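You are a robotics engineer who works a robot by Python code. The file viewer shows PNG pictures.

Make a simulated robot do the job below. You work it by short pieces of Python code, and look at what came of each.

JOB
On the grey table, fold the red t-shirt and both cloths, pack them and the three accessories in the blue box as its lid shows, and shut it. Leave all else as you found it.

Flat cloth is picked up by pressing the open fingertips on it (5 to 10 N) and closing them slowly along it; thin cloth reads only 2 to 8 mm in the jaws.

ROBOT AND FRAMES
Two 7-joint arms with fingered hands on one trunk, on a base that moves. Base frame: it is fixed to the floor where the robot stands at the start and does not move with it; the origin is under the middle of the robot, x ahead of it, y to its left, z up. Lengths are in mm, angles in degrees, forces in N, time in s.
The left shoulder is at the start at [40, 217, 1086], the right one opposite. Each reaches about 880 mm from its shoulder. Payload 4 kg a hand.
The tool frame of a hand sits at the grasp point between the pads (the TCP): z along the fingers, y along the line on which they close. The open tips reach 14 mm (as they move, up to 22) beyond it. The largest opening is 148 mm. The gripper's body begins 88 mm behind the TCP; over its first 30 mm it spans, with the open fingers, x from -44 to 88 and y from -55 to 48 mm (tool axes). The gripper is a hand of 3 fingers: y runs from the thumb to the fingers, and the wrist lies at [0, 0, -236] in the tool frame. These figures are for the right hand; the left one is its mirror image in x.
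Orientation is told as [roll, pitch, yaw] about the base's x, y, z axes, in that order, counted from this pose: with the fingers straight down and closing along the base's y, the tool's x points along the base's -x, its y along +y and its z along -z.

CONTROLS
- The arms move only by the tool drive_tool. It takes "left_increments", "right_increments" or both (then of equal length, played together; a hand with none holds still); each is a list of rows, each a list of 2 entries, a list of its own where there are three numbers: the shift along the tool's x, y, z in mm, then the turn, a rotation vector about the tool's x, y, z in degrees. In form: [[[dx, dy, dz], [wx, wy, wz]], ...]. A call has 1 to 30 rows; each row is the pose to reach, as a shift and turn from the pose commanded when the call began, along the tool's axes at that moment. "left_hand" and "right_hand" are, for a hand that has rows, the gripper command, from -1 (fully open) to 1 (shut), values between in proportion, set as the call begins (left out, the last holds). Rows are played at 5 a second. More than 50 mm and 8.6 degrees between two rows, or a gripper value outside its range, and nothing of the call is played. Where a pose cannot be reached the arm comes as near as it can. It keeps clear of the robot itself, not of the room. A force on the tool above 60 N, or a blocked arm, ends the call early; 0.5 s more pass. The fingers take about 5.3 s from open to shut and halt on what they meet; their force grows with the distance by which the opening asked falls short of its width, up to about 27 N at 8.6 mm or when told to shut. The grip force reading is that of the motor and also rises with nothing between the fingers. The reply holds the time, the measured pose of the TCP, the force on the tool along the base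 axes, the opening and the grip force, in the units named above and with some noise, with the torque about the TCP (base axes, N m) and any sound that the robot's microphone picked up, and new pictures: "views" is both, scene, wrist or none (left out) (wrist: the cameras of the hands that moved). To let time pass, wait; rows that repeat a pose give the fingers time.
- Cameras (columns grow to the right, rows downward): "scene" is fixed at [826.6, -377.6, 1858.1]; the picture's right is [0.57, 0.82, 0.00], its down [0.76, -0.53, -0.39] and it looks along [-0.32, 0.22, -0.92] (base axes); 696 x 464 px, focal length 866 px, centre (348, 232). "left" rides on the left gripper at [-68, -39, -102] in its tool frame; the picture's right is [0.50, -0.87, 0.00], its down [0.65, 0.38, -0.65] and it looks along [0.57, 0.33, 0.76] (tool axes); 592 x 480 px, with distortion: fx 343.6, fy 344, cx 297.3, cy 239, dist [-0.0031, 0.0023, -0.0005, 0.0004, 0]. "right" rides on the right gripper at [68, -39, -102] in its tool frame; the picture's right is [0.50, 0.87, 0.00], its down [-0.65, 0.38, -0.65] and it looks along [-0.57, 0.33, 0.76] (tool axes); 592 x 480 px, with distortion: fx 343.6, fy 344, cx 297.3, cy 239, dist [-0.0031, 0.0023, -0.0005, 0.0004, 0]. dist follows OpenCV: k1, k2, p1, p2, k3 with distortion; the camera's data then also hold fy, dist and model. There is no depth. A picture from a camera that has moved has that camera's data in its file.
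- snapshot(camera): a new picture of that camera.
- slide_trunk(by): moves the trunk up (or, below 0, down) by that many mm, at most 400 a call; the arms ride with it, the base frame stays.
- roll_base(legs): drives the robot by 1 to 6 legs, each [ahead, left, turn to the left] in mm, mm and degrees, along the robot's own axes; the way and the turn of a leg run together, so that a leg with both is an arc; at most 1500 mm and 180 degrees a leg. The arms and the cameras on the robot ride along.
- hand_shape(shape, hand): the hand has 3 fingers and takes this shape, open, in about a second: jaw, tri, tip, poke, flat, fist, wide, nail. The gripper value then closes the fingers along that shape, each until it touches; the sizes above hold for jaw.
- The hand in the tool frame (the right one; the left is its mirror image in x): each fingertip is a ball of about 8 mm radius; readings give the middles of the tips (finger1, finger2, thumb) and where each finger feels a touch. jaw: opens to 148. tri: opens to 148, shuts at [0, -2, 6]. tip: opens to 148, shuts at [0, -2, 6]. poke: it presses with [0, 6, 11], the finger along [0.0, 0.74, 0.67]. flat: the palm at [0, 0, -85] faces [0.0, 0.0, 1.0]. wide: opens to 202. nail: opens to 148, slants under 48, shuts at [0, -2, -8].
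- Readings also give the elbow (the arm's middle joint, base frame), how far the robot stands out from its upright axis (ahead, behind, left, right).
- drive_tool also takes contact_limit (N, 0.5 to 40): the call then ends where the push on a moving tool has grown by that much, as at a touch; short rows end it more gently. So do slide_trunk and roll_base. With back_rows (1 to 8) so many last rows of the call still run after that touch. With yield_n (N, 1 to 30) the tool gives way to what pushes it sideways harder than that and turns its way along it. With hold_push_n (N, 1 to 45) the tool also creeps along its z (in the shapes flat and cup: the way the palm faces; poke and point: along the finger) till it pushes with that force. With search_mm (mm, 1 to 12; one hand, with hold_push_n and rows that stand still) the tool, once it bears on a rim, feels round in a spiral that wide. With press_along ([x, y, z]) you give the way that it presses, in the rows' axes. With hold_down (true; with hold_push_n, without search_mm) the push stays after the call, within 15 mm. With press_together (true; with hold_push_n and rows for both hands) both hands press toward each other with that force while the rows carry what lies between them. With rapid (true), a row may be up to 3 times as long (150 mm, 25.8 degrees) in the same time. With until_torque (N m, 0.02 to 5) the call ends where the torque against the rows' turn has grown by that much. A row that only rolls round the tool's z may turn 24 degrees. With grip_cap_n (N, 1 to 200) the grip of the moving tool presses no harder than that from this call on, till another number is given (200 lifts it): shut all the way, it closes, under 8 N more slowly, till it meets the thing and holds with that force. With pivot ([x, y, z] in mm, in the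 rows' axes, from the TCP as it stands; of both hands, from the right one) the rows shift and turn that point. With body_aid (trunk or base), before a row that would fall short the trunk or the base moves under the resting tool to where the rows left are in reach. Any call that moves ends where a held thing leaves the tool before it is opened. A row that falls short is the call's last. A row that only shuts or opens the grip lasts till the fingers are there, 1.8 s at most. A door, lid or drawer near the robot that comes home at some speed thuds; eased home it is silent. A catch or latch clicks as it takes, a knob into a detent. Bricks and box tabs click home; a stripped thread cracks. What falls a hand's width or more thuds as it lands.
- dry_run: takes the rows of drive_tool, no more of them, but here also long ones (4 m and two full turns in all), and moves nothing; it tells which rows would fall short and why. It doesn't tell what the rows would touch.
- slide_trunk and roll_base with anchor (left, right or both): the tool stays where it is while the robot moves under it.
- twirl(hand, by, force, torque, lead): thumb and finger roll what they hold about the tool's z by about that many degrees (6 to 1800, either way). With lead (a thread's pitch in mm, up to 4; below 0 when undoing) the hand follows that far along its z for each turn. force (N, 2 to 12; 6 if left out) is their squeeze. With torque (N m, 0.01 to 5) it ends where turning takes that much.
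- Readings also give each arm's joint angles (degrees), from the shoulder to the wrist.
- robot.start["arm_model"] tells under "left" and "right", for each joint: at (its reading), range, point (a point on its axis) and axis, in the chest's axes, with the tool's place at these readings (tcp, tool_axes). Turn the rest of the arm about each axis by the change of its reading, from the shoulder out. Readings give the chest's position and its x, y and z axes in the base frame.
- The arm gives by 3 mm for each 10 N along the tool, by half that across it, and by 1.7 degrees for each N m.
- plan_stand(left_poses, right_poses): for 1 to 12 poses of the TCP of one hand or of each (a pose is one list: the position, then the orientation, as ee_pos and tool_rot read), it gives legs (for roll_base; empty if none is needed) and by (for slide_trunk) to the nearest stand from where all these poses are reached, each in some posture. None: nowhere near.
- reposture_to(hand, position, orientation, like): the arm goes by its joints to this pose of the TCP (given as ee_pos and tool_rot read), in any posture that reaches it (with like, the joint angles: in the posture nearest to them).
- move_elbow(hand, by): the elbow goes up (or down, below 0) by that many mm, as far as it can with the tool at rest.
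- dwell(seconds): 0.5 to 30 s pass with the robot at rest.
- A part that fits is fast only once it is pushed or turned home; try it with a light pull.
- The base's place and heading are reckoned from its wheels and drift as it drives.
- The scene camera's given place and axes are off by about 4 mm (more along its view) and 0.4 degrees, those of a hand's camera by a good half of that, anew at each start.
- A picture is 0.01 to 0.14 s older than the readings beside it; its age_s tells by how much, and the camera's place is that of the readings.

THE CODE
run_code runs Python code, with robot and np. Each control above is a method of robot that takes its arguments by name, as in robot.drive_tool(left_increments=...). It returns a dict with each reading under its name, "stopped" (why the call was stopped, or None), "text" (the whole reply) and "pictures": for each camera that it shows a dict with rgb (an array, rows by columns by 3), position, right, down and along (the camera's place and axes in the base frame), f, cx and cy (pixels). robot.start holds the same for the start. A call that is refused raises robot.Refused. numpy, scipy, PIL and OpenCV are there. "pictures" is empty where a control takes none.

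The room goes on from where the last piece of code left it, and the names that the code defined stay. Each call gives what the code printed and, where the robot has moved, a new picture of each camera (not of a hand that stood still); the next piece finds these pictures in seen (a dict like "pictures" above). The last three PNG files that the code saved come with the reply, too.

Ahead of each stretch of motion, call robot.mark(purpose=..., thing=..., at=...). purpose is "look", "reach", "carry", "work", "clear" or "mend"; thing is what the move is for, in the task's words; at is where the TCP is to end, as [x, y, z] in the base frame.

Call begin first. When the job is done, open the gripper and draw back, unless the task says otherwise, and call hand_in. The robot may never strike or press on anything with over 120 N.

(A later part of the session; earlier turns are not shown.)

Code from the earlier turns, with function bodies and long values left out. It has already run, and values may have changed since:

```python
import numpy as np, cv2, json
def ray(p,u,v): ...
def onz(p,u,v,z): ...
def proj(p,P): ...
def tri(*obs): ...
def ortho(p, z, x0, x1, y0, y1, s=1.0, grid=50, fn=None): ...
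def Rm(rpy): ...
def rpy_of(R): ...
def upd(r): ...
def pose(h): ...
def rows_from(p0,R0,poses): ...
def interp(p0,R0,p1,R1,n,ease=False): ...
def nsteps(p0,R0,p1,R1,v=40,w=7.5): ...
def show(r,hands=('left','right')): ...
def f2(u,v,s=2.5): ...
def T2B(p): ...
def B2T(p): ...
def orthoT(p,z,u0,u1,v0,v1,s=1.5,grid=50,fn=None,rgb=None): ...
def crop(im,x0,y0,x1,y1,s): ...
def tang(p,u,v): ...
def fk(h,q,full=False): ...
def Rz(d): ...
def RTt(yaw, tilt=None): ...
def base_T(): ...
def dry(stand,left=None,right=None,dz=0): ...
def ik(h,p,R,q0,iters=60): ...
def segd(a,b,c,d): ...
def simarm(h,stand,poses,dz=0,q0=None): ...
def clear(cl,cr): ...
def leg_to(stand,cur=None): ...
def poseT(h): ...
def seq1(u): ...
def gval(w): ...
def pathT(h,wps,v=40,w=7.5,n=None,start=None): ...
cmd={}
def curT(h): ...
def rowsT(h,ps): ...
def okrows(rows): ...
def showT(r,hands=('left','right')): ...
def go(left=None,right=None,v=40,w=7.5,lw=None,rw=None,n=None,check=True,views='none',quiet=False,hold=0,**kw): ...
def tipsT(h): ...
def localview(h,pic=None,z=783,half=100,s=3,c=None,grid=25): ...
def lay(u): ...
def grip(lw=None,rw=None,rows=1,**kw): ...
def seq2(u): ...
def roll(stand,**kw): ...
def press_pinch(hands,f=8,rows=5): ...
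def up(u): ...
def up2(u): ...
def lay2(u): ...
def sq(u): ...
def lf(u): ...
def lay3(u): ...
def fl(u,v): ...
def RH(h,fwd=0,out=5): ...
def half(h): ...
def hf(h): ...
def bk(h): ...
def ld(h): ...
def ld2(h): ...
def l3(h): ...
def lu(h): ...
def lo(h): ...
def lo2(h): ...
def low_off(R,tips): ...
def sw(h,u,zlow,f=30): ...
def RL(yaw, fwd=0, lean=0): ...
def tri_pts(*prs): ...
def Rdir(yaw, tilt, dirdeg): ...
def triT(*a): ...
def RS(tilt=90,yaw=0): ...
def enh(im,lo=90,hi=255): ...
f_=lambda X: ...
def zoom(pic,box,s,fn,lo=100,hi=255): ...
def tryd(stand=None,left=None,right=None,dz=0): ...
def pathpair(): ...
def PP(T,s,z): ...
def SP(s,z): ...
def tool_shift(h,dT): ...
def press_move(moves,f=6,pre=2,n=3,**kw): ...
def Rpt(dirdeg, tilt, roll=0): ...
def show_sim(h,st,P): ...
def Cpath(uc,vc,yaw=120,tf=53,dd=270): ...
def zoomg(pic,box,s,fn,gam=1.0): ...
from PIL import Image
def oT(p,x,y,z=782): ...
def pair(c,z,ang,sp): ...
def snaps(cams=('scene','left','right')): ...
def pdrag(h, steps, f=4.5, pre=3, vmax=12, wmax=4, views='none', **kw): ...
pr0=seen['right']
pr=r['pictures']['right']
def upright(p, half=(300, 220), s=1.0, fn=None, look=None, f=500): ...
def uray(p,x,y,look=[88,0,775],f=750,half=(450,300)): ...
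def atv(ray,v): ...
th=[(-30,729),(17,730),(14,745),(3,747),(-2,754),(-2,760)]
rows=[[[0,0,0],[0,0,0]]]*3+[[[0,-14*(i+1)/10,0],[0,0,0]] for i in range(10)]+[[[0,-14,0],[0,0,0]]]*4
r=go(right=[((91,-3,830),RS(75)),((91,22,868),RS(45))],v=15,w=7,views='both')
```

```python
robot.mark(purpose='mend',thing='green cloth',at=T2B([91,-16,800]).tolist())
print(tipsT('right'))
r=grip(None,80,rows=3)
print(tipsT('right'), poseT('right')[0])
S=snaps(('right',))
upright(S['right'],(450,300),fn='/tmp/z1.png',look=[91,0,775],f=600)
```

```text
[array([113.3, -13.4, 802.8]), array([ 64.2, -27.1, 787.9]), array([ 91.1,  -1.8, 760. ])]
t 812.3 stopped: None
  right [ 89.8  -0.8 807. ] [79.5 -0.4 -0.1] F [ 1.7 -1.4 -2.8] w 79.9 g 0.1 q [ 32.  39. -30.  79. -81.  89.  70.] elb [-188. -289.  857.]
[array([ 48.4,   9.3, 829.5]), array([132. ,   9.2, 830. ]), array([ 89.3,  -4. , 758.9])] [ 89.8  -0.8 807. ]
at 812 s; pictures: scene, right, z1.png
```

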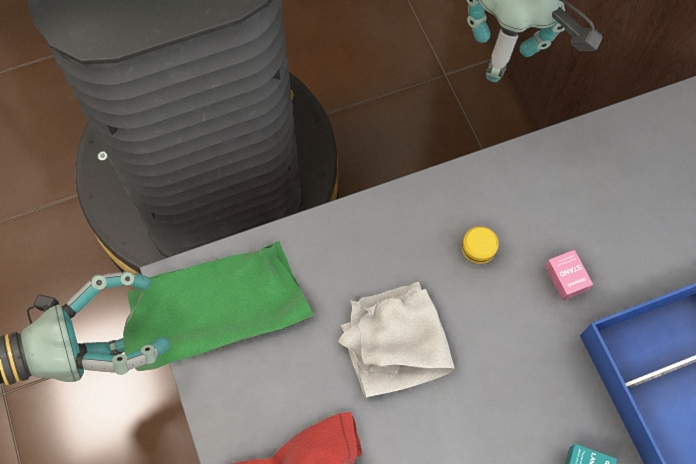

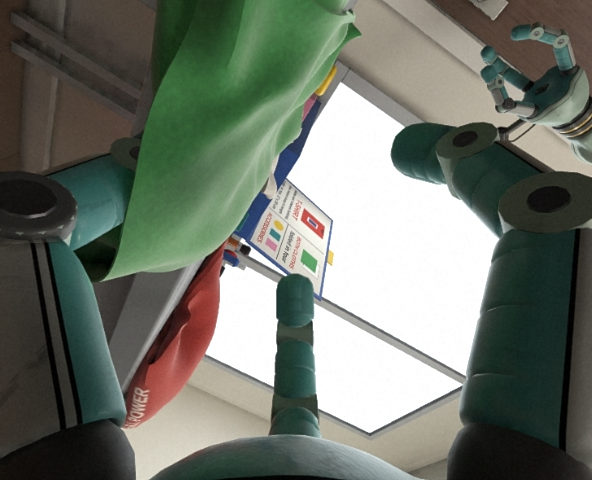

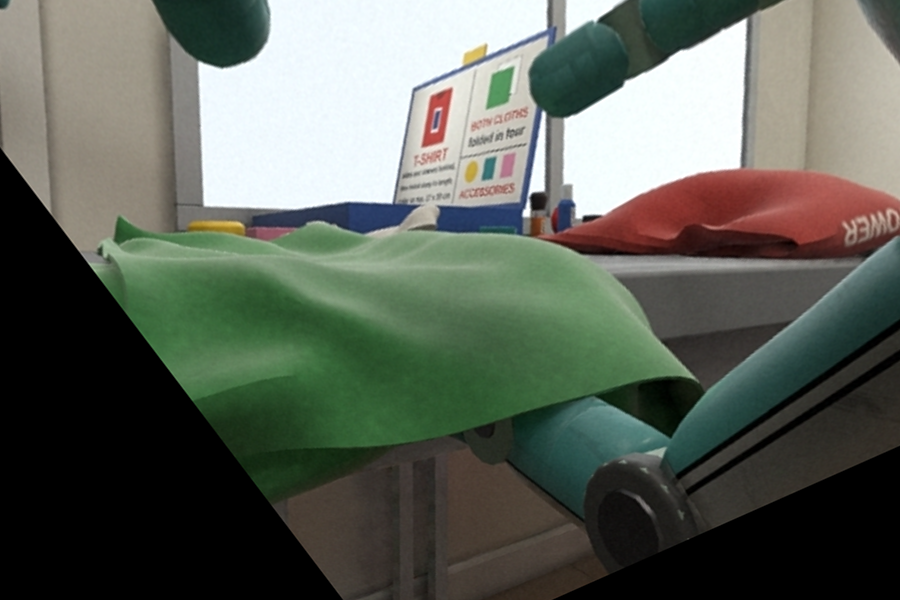

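```python
robot.mark(purpose='work',thing='green cloth',at=T2B([91,-18,800]).tolist())
r=go(right=[((91,-17,804),RS(90))],n=2)
print(tipsT('right'))
r=grip(None,0,rows=3,views='wrist')
print(tipsT('right'))
upright(r['pictures']['right'],(450,300),fn='/tmp/z1.png',look=[91,-5,790],f=600)
```

```text
t 813.4 stopped: None
  right [ 90.8 -18.6 809.5] [90.6  0.1 -0.1] F [ 2.2 -1.2 -3. ] w 79.9 g 0.2 q [ 30.  37. -28.  69. -74.  97.  57.] elb [-189. -277.  847.]
[array([ 49.6, -13.1, 833.8]), array([133.2, -13.1, 833.7]), array([ 89.9, -12.5, 761.7])]
t 817.2 stopped: None
  right [ 90.8 -18.6 809.5] [90.7  0.1 -0.1] F [ 2.3 -1.2 -2.9] w 0.0 g 26.8 q [ 30.  37. -28.  69. -74.  97.  57.] elb [-189. -277.  847.]
[array([ 87.2, -12.7, 815.5]), array([ 98.8, -10. , 817. ]), array([ 90.9, -11.6, 802.5])]
at 817 s; pictures: scene, right, z1.png
```

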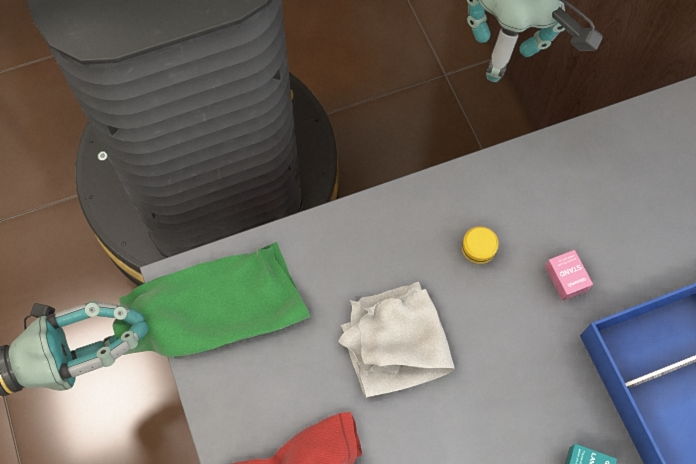

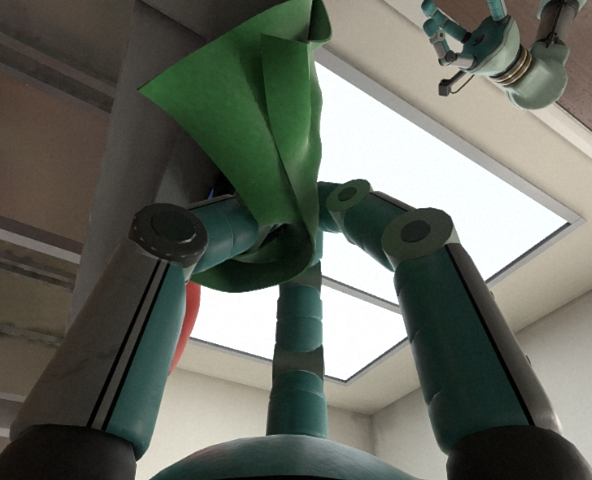

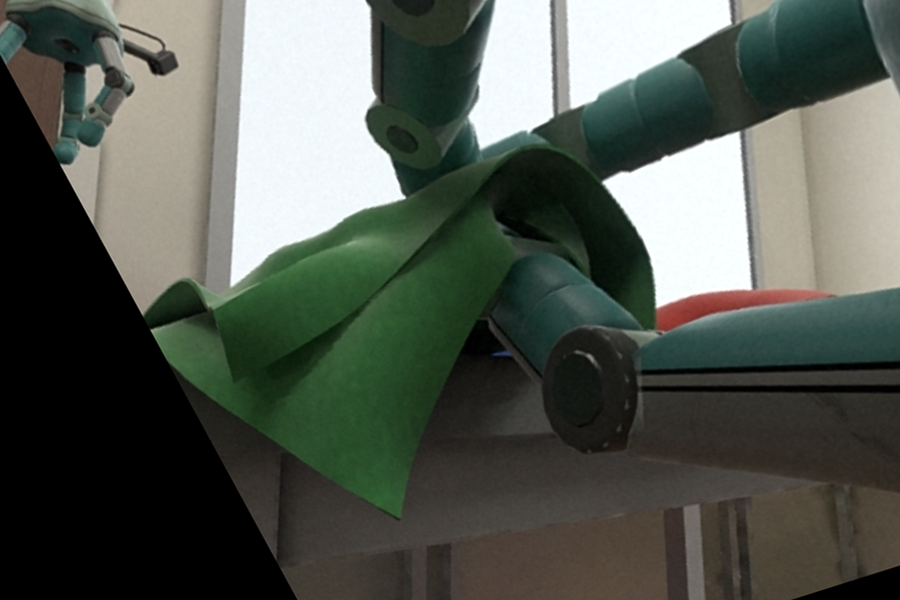

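```python
robot.mark(purpose='work',thing='green cloth',at=T2B([88,105,872]).tolist())
seq=[((90,-8,825),RS(70)),((90,24,853),RS(38)),((89,63,882),RS(3)),((88,105,874),RS(-18))]
r=go(right=seq,v=14,w=6,views='both')
ps=r['pictures']['scene']
zoom(ps,(100,170,400,420),3,'/tmp/z2.png',0)
upright(r['pictures']['right'],(450,350),fn='/tmp/z1.png',look=[90,105,830],f=480)
```

```text
t 822.0 stopped: None
  right [ 87.7 106.1 874.2] [-18.1   0.    0. ] F [ 1.9 -0.3 -1.3] w 0.0 g 26.8 q [  94.    8.  -95.   85. -137.  131.  120.] elb [  -5.  -88. 1117.]
at 822 s; pictures: scene, right, z2.png, z1.png
```

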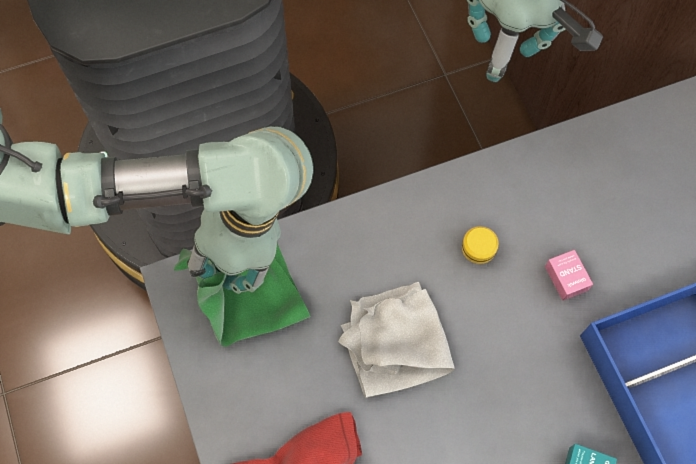

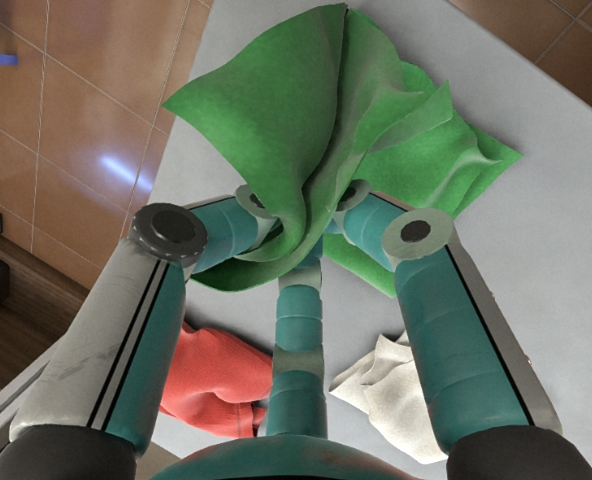

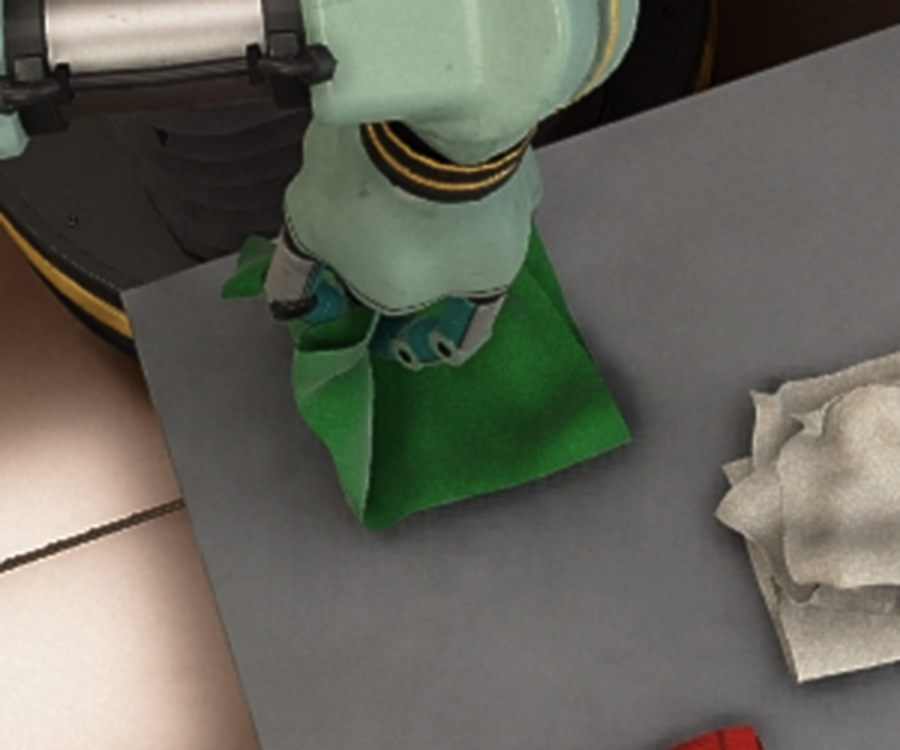

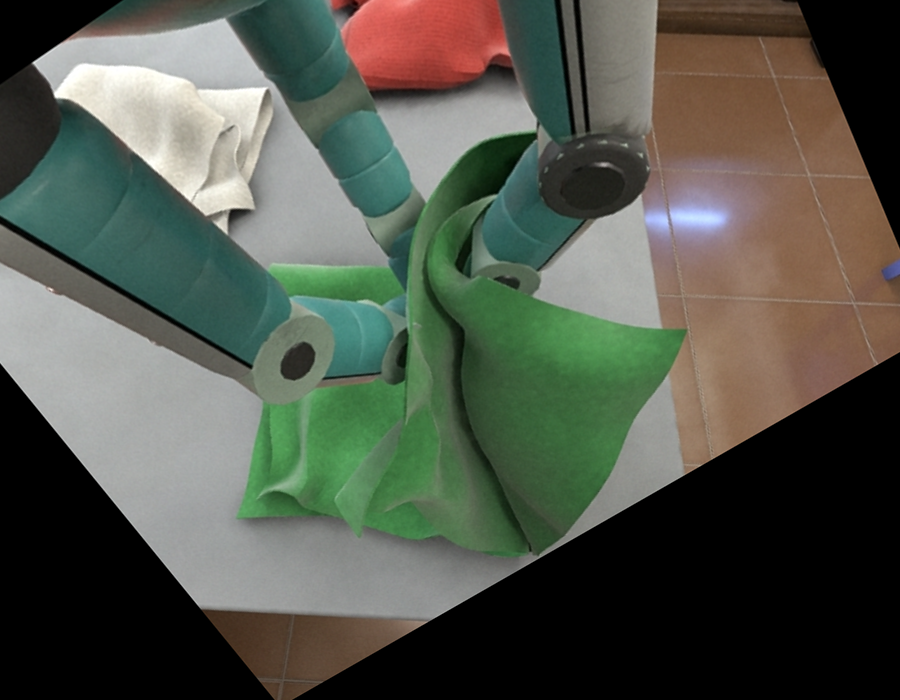

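```python
for t in (-45,-55,-65):
    seq=[((88,135,850),RS(-35)),((88,152,822),RS(t))]
    print(t,tryd(None,right=seq)); show_sim('right',base_T(),seq)
print(robot.start['arm_model']['right']['joints'] if 'joints' in robot.start['arm_model']['right'] else robot.start['arm_model']['right'].keys())
```

```text
-45 every row is in reach
     [ 88 135 850] [95, -8, -109, 68, -138, 137, 113] 0.1 elb [-11, 19, 1116] wr [88, 270, 1043]
     [ 88 152 822] [92, -20, -121, 51, -138, 140, 105] 0.0 elb [-35, 88, 1087] wr [88, 319, 989]
-55 right hand would fall short: row 2 (row 2: joint 2 at its end (1 is at the shoulder); short by 7.0 mm and 5.0 degrees; no clear posture reaches the last pose from here; it does with the base 100.0 mm ahead and 0.0 to the left; it does with the tool turned by [15.0, -4.0, 0.0] degrees about the base axes; with body_aid the robot looks for a place from which the rows are in reach)
     [ 88 135 850] [95, -8, -109, 68, -138, 137, 113] 0.1 elb [-11, 19, 1116] wr [88, 270, 1043]
     [ 88 152 822] [86, -21, -125, 38, -159, 159, 83] 59.0 elb [-40, 93, 1053] wr [124, 297, 955]
-65 right hand would fall short: row 2 (row 2: joint 2 at its end (1 is at the shoulder); short by 15.0 mm and 14.0 degrees; no clear posture reaches the last pose from here; it does with the base 71.0 mm ahead and 71.0 to the left; it does with the tool turned by [9.0, -7.0, 10.0] degrees about the base axes; with body_aid the robot looks for a place from which the rows are in reach)
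     [ 88 135 850] [95, -8, -109, 68, -138, 137, 113] 0.1 elb [-11, 19, 1116] wr [88, 270, 1043]
     [ 88 152 822] [83, -21, -145, 29, -154, 162, 71] 139.1 elb [-41, 86, 1028] wr [161, 242, 914]
dict_keys(['at', 'range', 'point', 'axis', 'slides', 'tcp', 'tool_axes'])
at 823 s; pictures: scene
```

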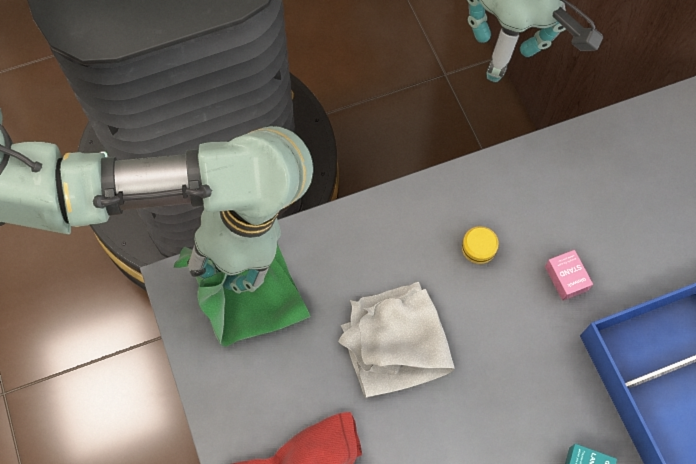

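```python
robot.mark(purpose='work',thing='green cloth',at=T2B([88,152,822]).tolist())
r=go(right=[((88,135,850),RS(-35)),((88,152,822),RS(-45))],v=16,w=6,views='both')
ps=r['pictures']['scene']
zoom(ps,(100,170,400,420),3,'/tmp/z2.png',0)
upright(r['pictures']['right'],(450,350),fn='/tmp/z1.png',look=[85,140,800],f=480)
S=snaps(('left',)); Image.fromarray(S['left']['rgb']).save('/tmp/s_left.png')
```

```text
t 824.5 stopped: None
  right [ 87.8 154.1 821.6] [-45.1   0.2   0.3] F [ 2.6 -0.4  0.5] w 0.0 g 27.0 q [  92.  -21. -121.   51. -137.  140.  104.] elb [ -41.   88. 1089.]
at 825 s; pictures: scene, right, z2.png, z1.png, s_left.png
```

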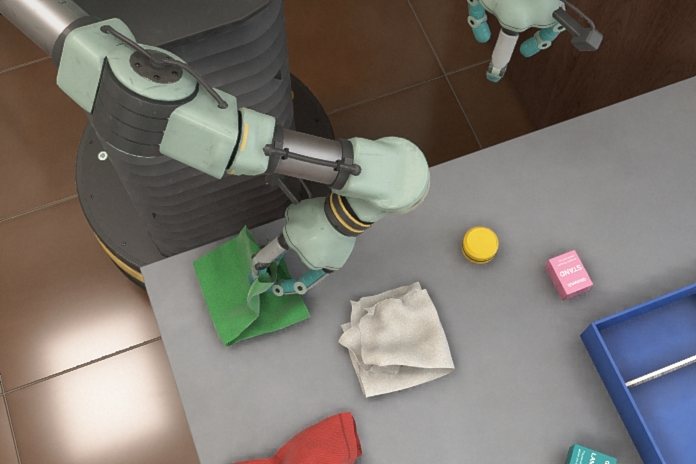

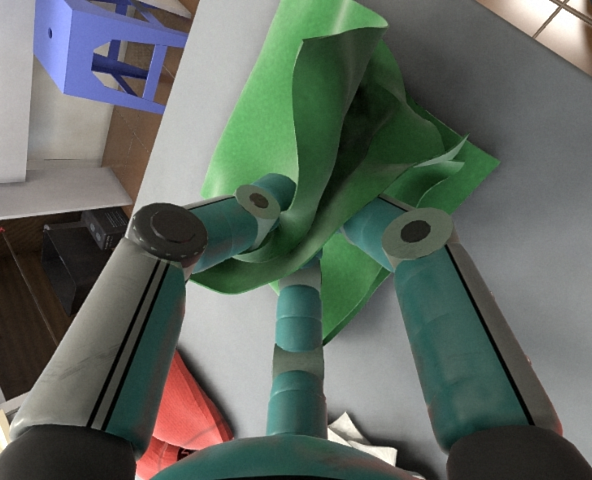

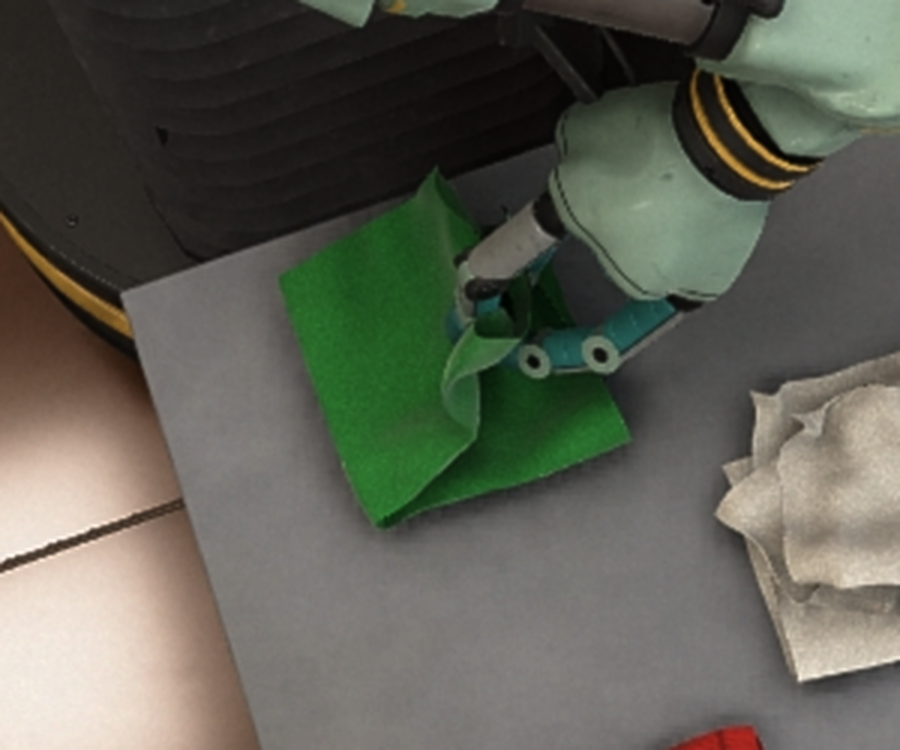

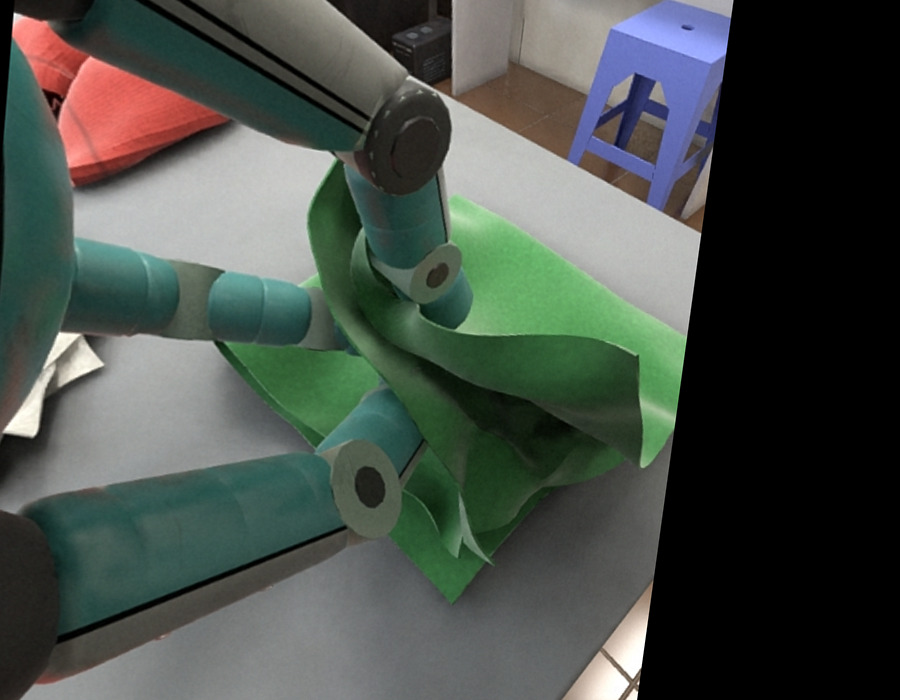

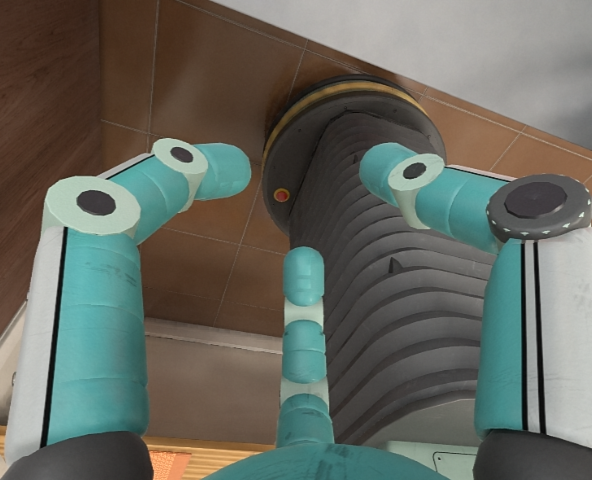

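```python
robot.mark(purpose='clear',thing='green cloth',at=T2B([88,215,850]).tolist())
r=grip(None,56,rows=2,views='both')
zoom(r['pictures']['scene'],(100,170,400,420),3,'/tmp/z2.png',0)
upright(r['pictures']['right'],(450,350),fn='/tmp/z1.png',look=[85,140,800],f=480)
print(tipsT('right'))
for seq in ([((88,185,822),RS(-30)),((88,225,830),RS(-15))],[((88,180,822),RS(-35)),((88,215,826),RS(-22)),((88,235,860),RS(-10))]):
    print(tryd(None,right=seq))
```

```text
t 826.5 stopped: None
  right [ 87.3 152.8 821.6] [-45.1   0.1   0.4] F [ 3.  -0.9  0. ] w 57.2 g 0.0 q [  92.  -20. -121.   52. -137.  140.  105.] elb [ -40.   87. 1089.]
[array([ 56.8, 160.5, 804.2]), array([117.9, 161. , 804.2]), array([ 87.4, 122.7, 843.1])]
every row is in reach
every row is in reach
at 827 s; pictures: scene, right, z2.png, z1.png
```

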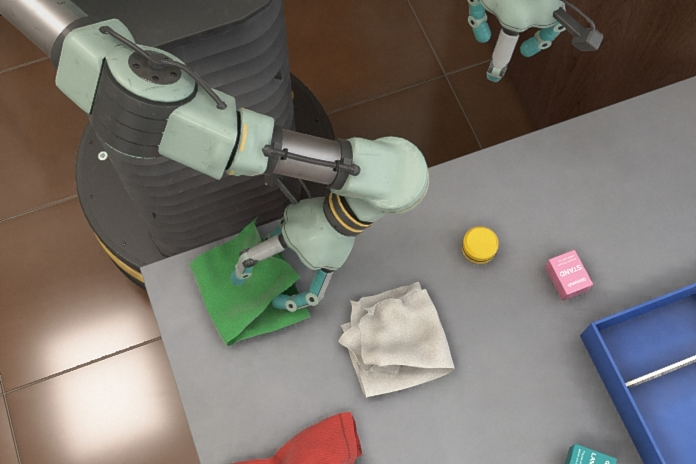

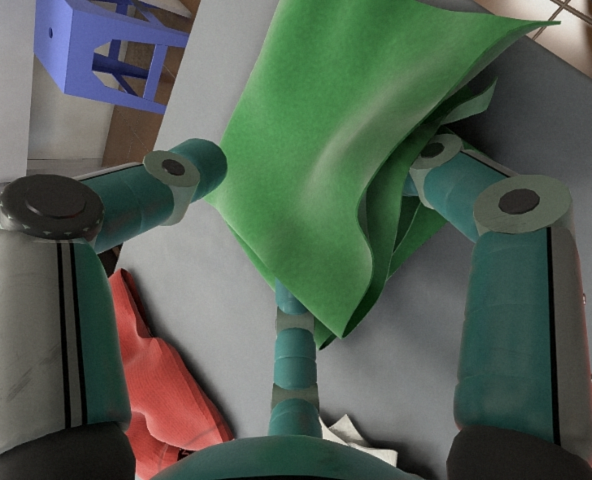

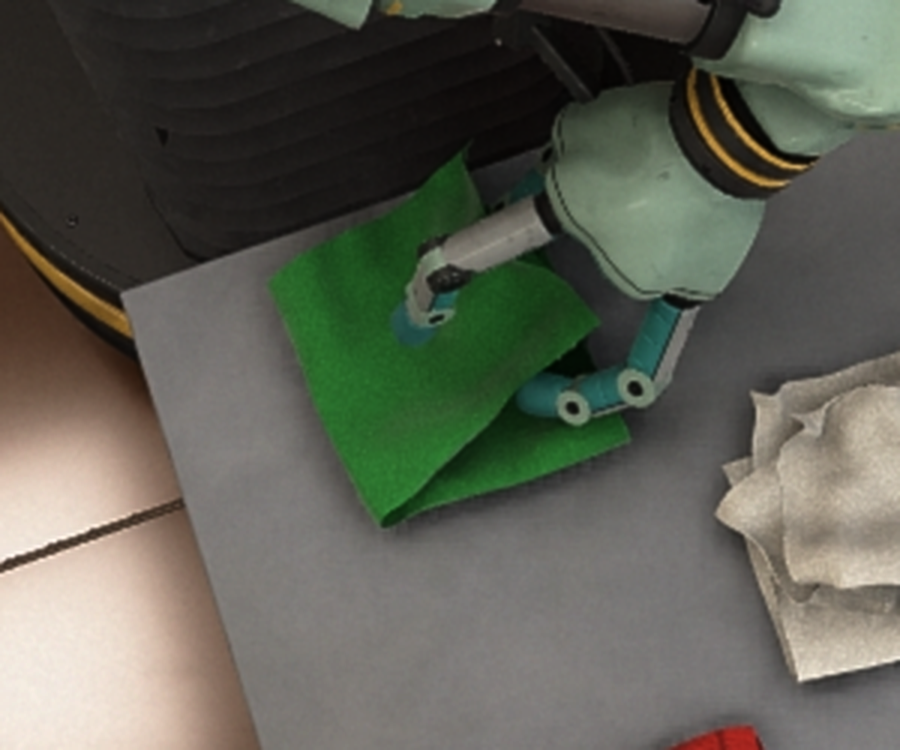

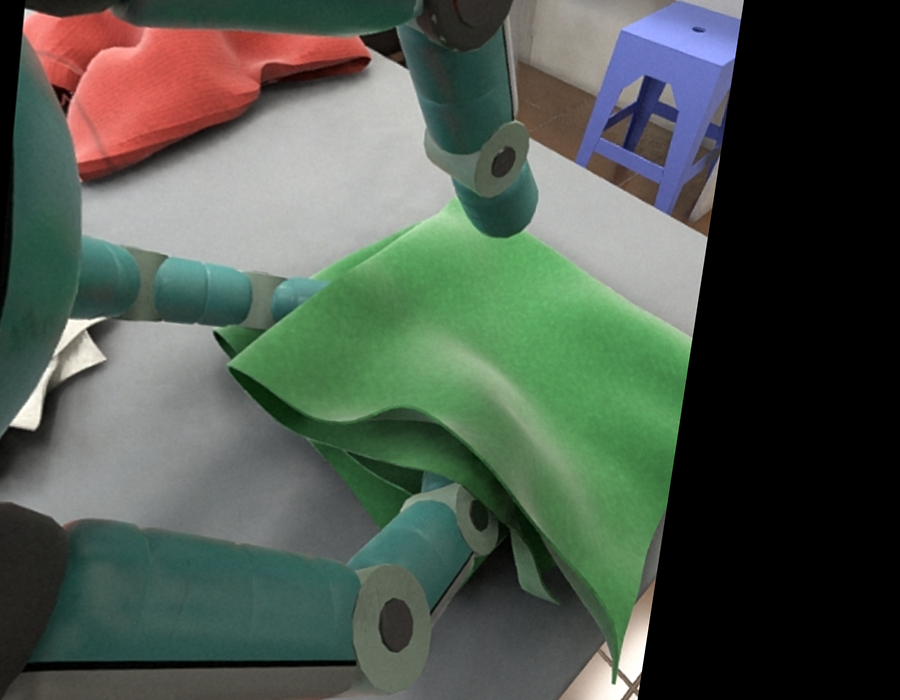

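```python
r=go(right=[((106,166,820),RS(-38)),((112,190,820),RS(-28)),((108,215,835),RS(-18)),((95,205,900),RS(-5))],v=14,w=5,views='both')
ps=r['pictures']['scene']
zoom(ps,(100,170,400,420),3,'/tmp/z2.png',0)
Image.fromarray(localview('right',r['pictures']['right'],half=100,s=4,c=(88,130),z=788)).save('/tmp/z1.png')
```

```text
t 829.5 stopped: None
  right [ 94.4 205.5 900.1] [-5.3 -0.1  0.1] F [ 2.  -0.5 -1.8] w 57.2 g 0.1 q [  94.    0.  -87.   75. -131.  123.  123.] elb [  -6.  -37. 1117.]
at 830 s; pictures: scene, right, z2.png, z1.png
```

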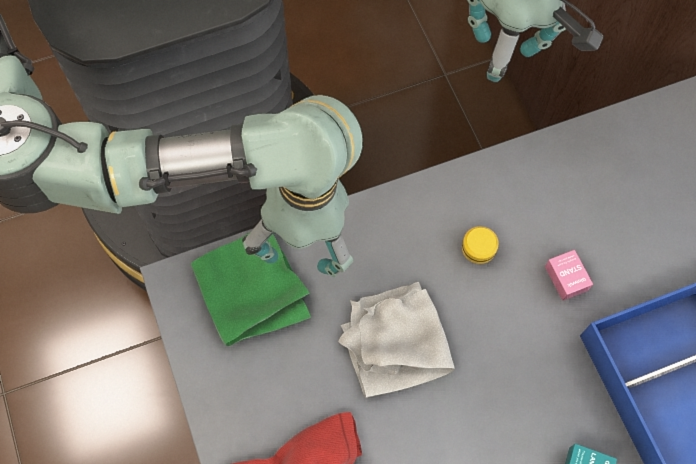

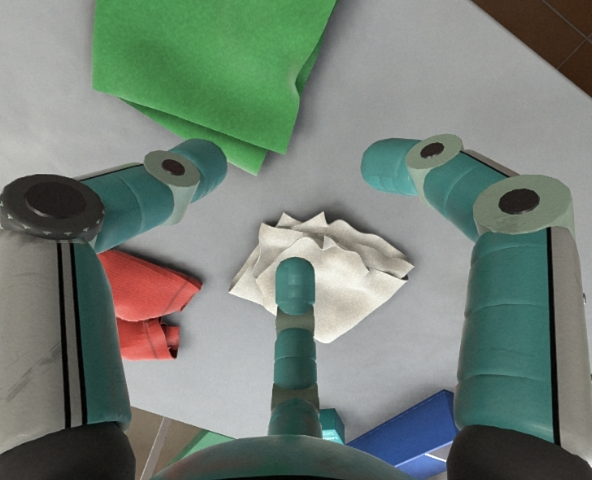

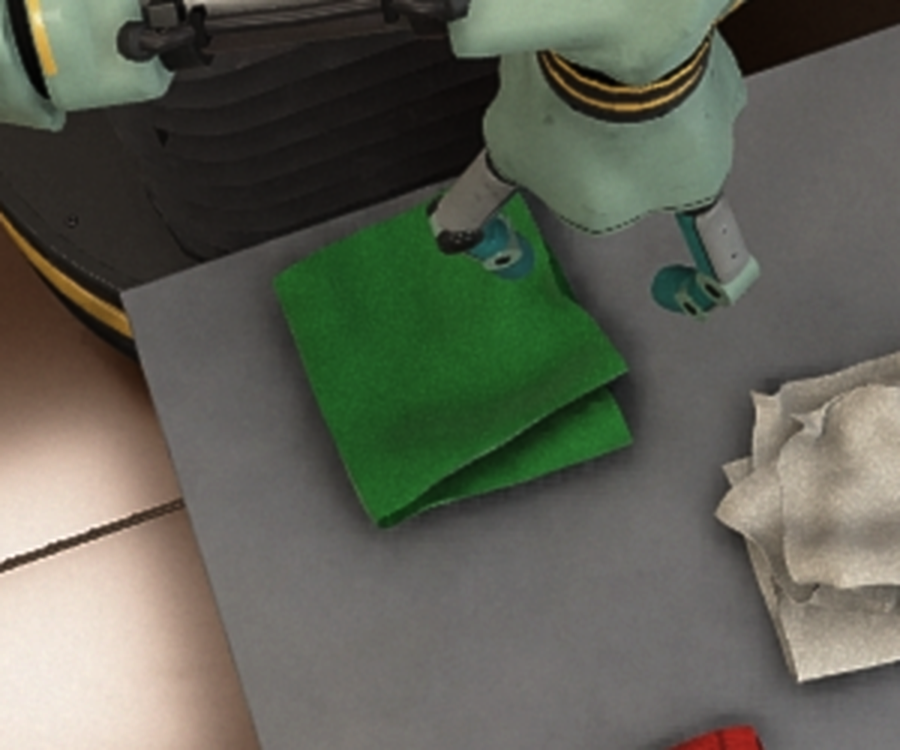

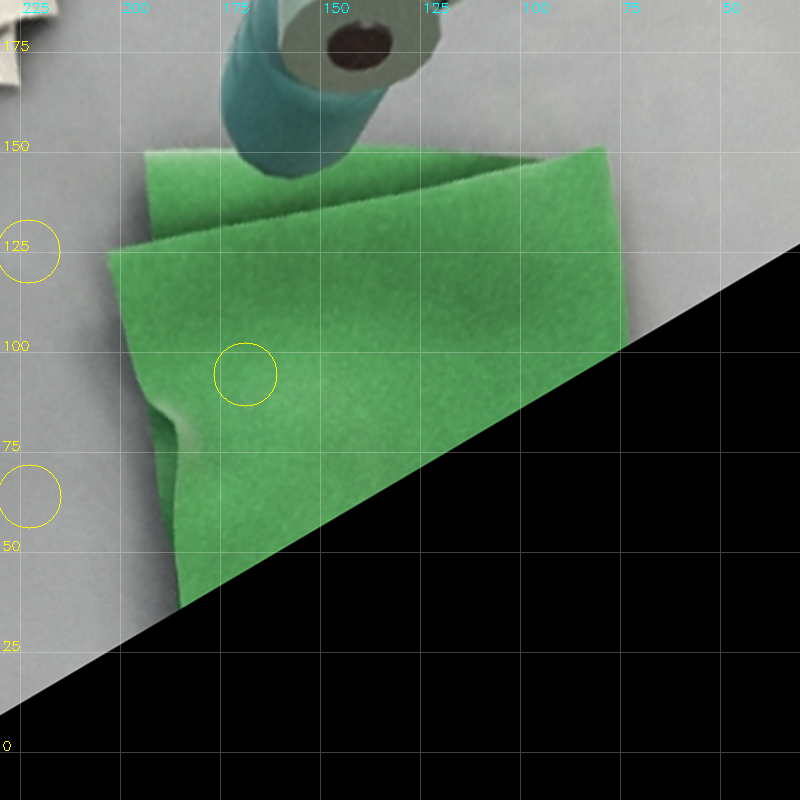

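```python
S=snaps(('scene','right'))
acc=S['scene']['rgb'].astype(float)
for i in range(3): acc+=robot.snapshot(camera='scene')['pictures']['scene']['rgb']
acc=(acc/4).astype('uint8')
a=orthoT(S['scene'],788,0,300,50,360,3.2,25,fn='/tmp/o1.png',rgb=acc)
upright(S['right'],(450,300),fn='/tmp/z1.png',look=[210,275,790],f=1500)
```

```text
at 830 s; pictures: o1.png, z1.png
```

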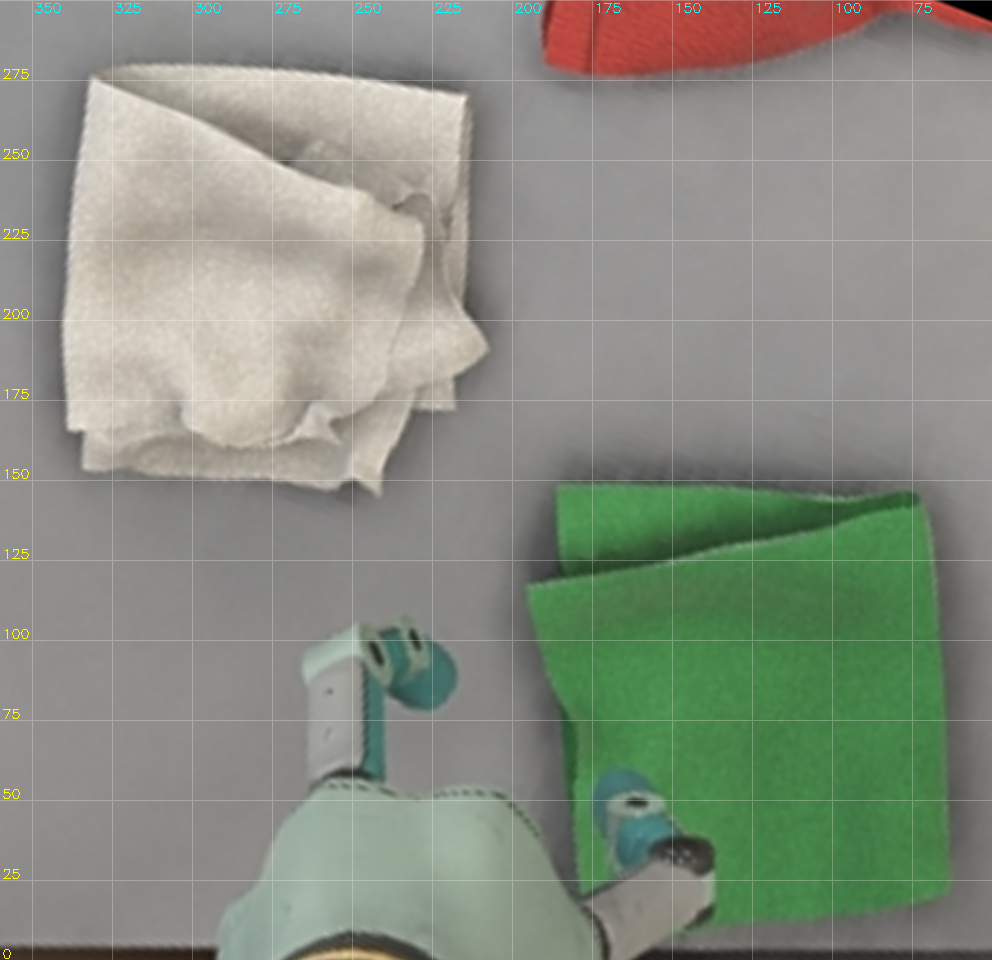

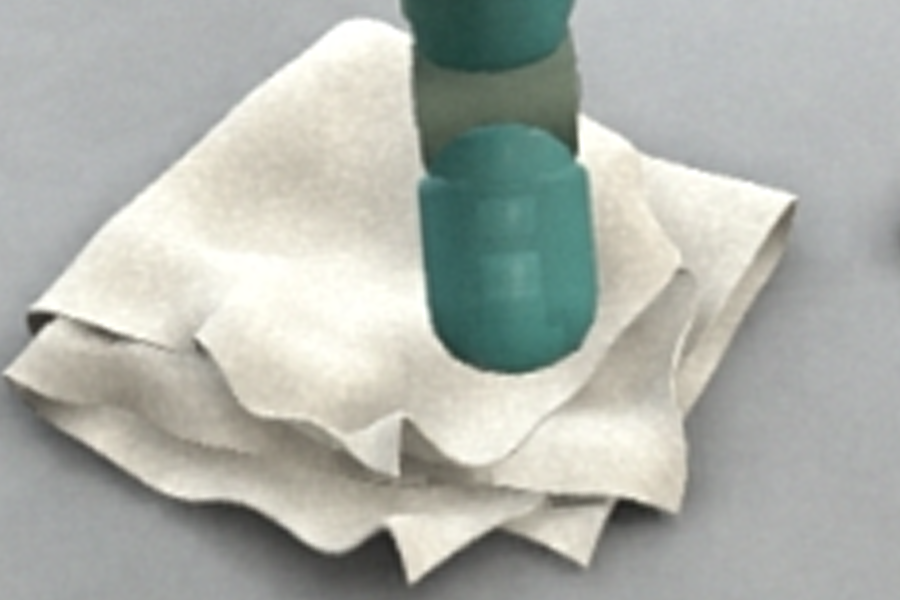

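```python
robot.mark(purpose='reach',thing='green cloth',at=T2B([82,130,805]).tolist())
r=go(right=[((84,140,850),RL(0)),((82,130,808),RL(0))],rw=78,v=30,views='wrist')
Image.fromarray(localview('right',r['pictures']['right'],half=100,s=4,z=790)).save('/tmp/z1.png')
robot.mark(purpose='carry',thing='green cloth',at=T2B([207,68,798]).tolist())
go(right=[((82,130,801),RL(0))],n=1,quiet=True)
r=pdrag('right',[(30,-35,0),(125,-60,0)],f=4.5,pre=4,vmax=11)
p=poseT('right')[0]
robot.mark(purpose='clear',thing='green cloth',at=T2B([110,-10,920]).tolist())
r=go(right=[((p[0],p[1],840),RL(0)),((130,10,910),RL(45))],v=35,w=8,views='both')
a=orthoT(r['pictures']['scene'],786,0,320,-30,370,2.4,50,fn='/tmp/o1.png')
```

```text
t 831.1 stopped: None
  right [ 81.4 130.1 807.9] [-0.3  0.2  0.1] F [ 1.4 -0.2 -2.3] w 77.2 g 0.1 q [  81.   16.  -85.   92. -136.  113.  130.] elb [ -12. -135. 1039.]
t 836.6 stopped: None
  right [206.4  71.1 797.2] [-0.3  0.2  0.1] F [ 0.1 -0.3  5.4] w 77.5 g 0.0 q [  83.   12.  -87.   58. -130.  106.  103.] elb [  -8. -113. 1051.]
t 838.9 stopped: None
  right [129.9   9.3 905.8] [ 0.  -0.4 45.3] F [ 1.5 -0.6 -2.2] w 78.0 g 0.1 q [  97.   30.  -91.   90. -121.  112.   69.] elb [ -37. -222. 1130.]
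at 839 s; pictures: scene, right, z1.png, o1.png
```

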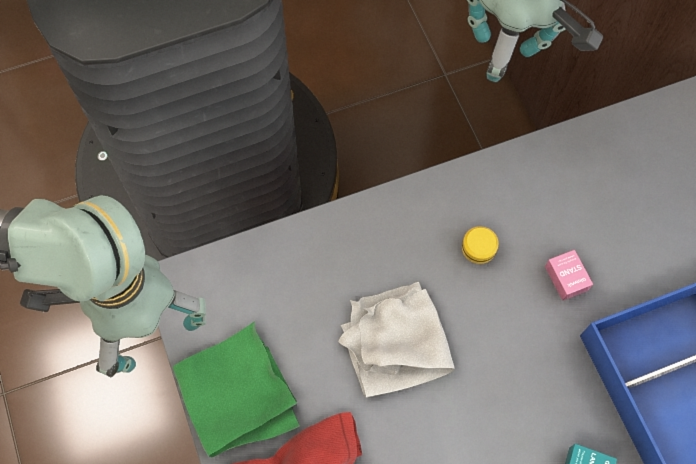

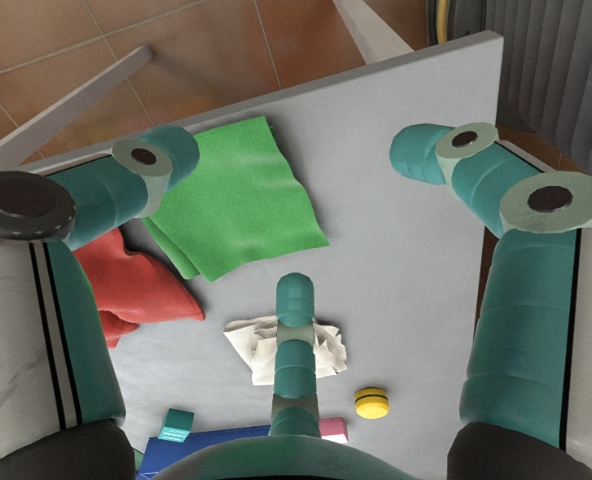

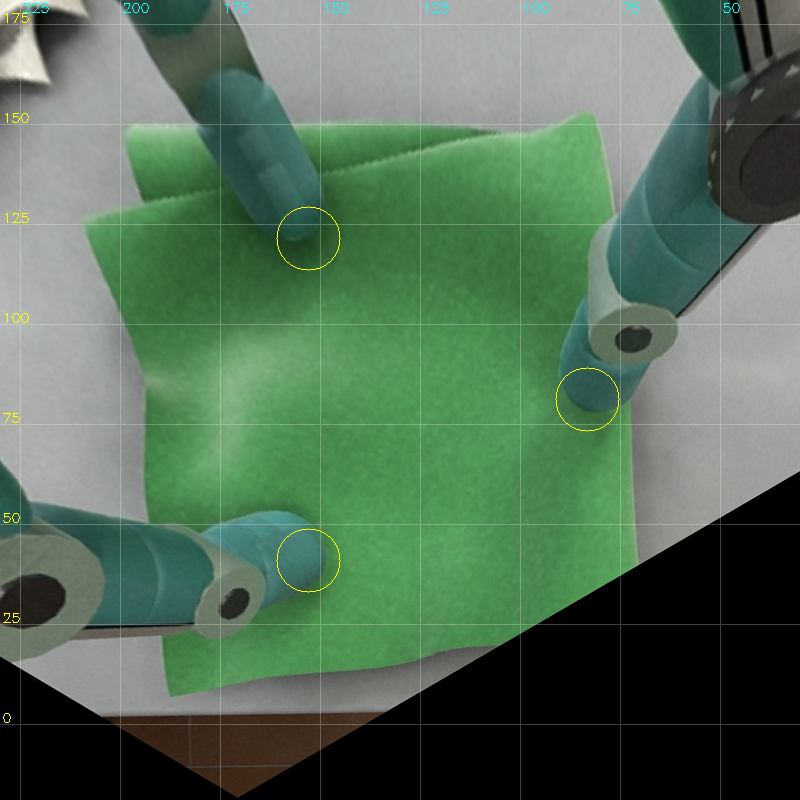

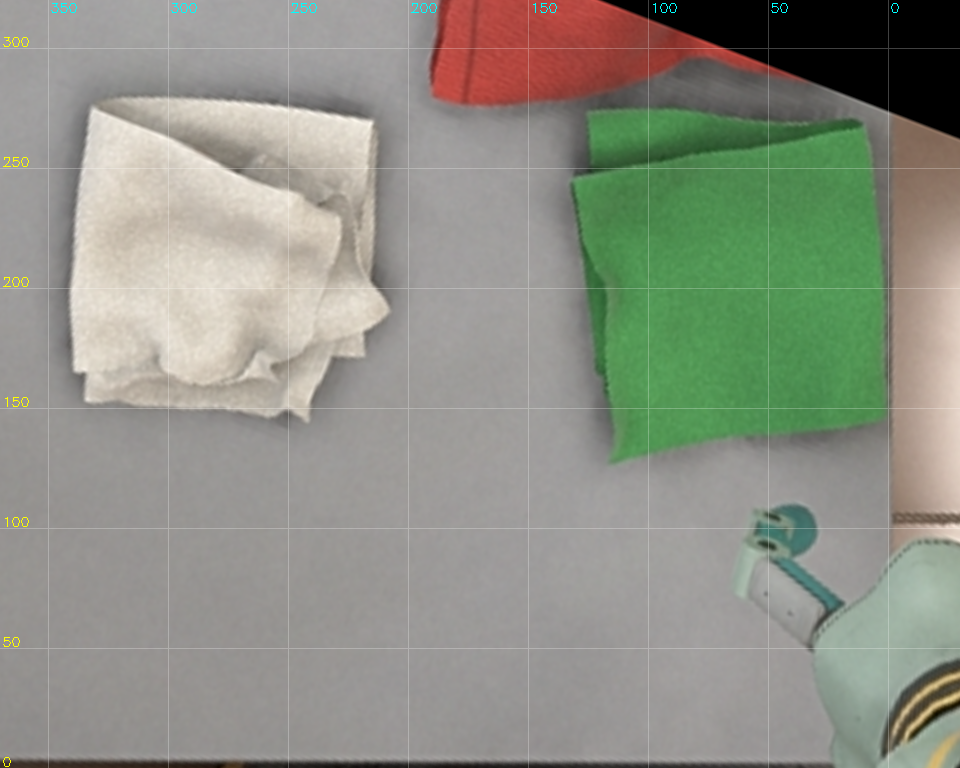

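```python
robot.mark(purpose='mend',thing='white cloth',at=T2B([200,205,825]).tolist())
r=go(left=[((170,260,900),RL(58,0,1)),((200,207,828),RL(60,0,0))],lw=42,v=40,views='wrist')
pl=r['pictures']['left']
Image.fromarray(localview('left',pl,half=75,s=5,z=790)).save('/tmp/z1.png')
upright(pl,(450,320),fn='/tmp/z2.png',look=[195,232,790],f=900)
```

```text
t 842.5 stopped: None
  left [202.2 208.5 827.7] [ 0.2  0.1 60.1] F [ 1.   0.2 -0.8] w 41.9 g 0.0 q [  98.    6. -114.   56.  -96.   90.  -12.] elb [ -16.  379. 1128.]
at 843 s; pictures: scene, left, z1.png, z2.png
```

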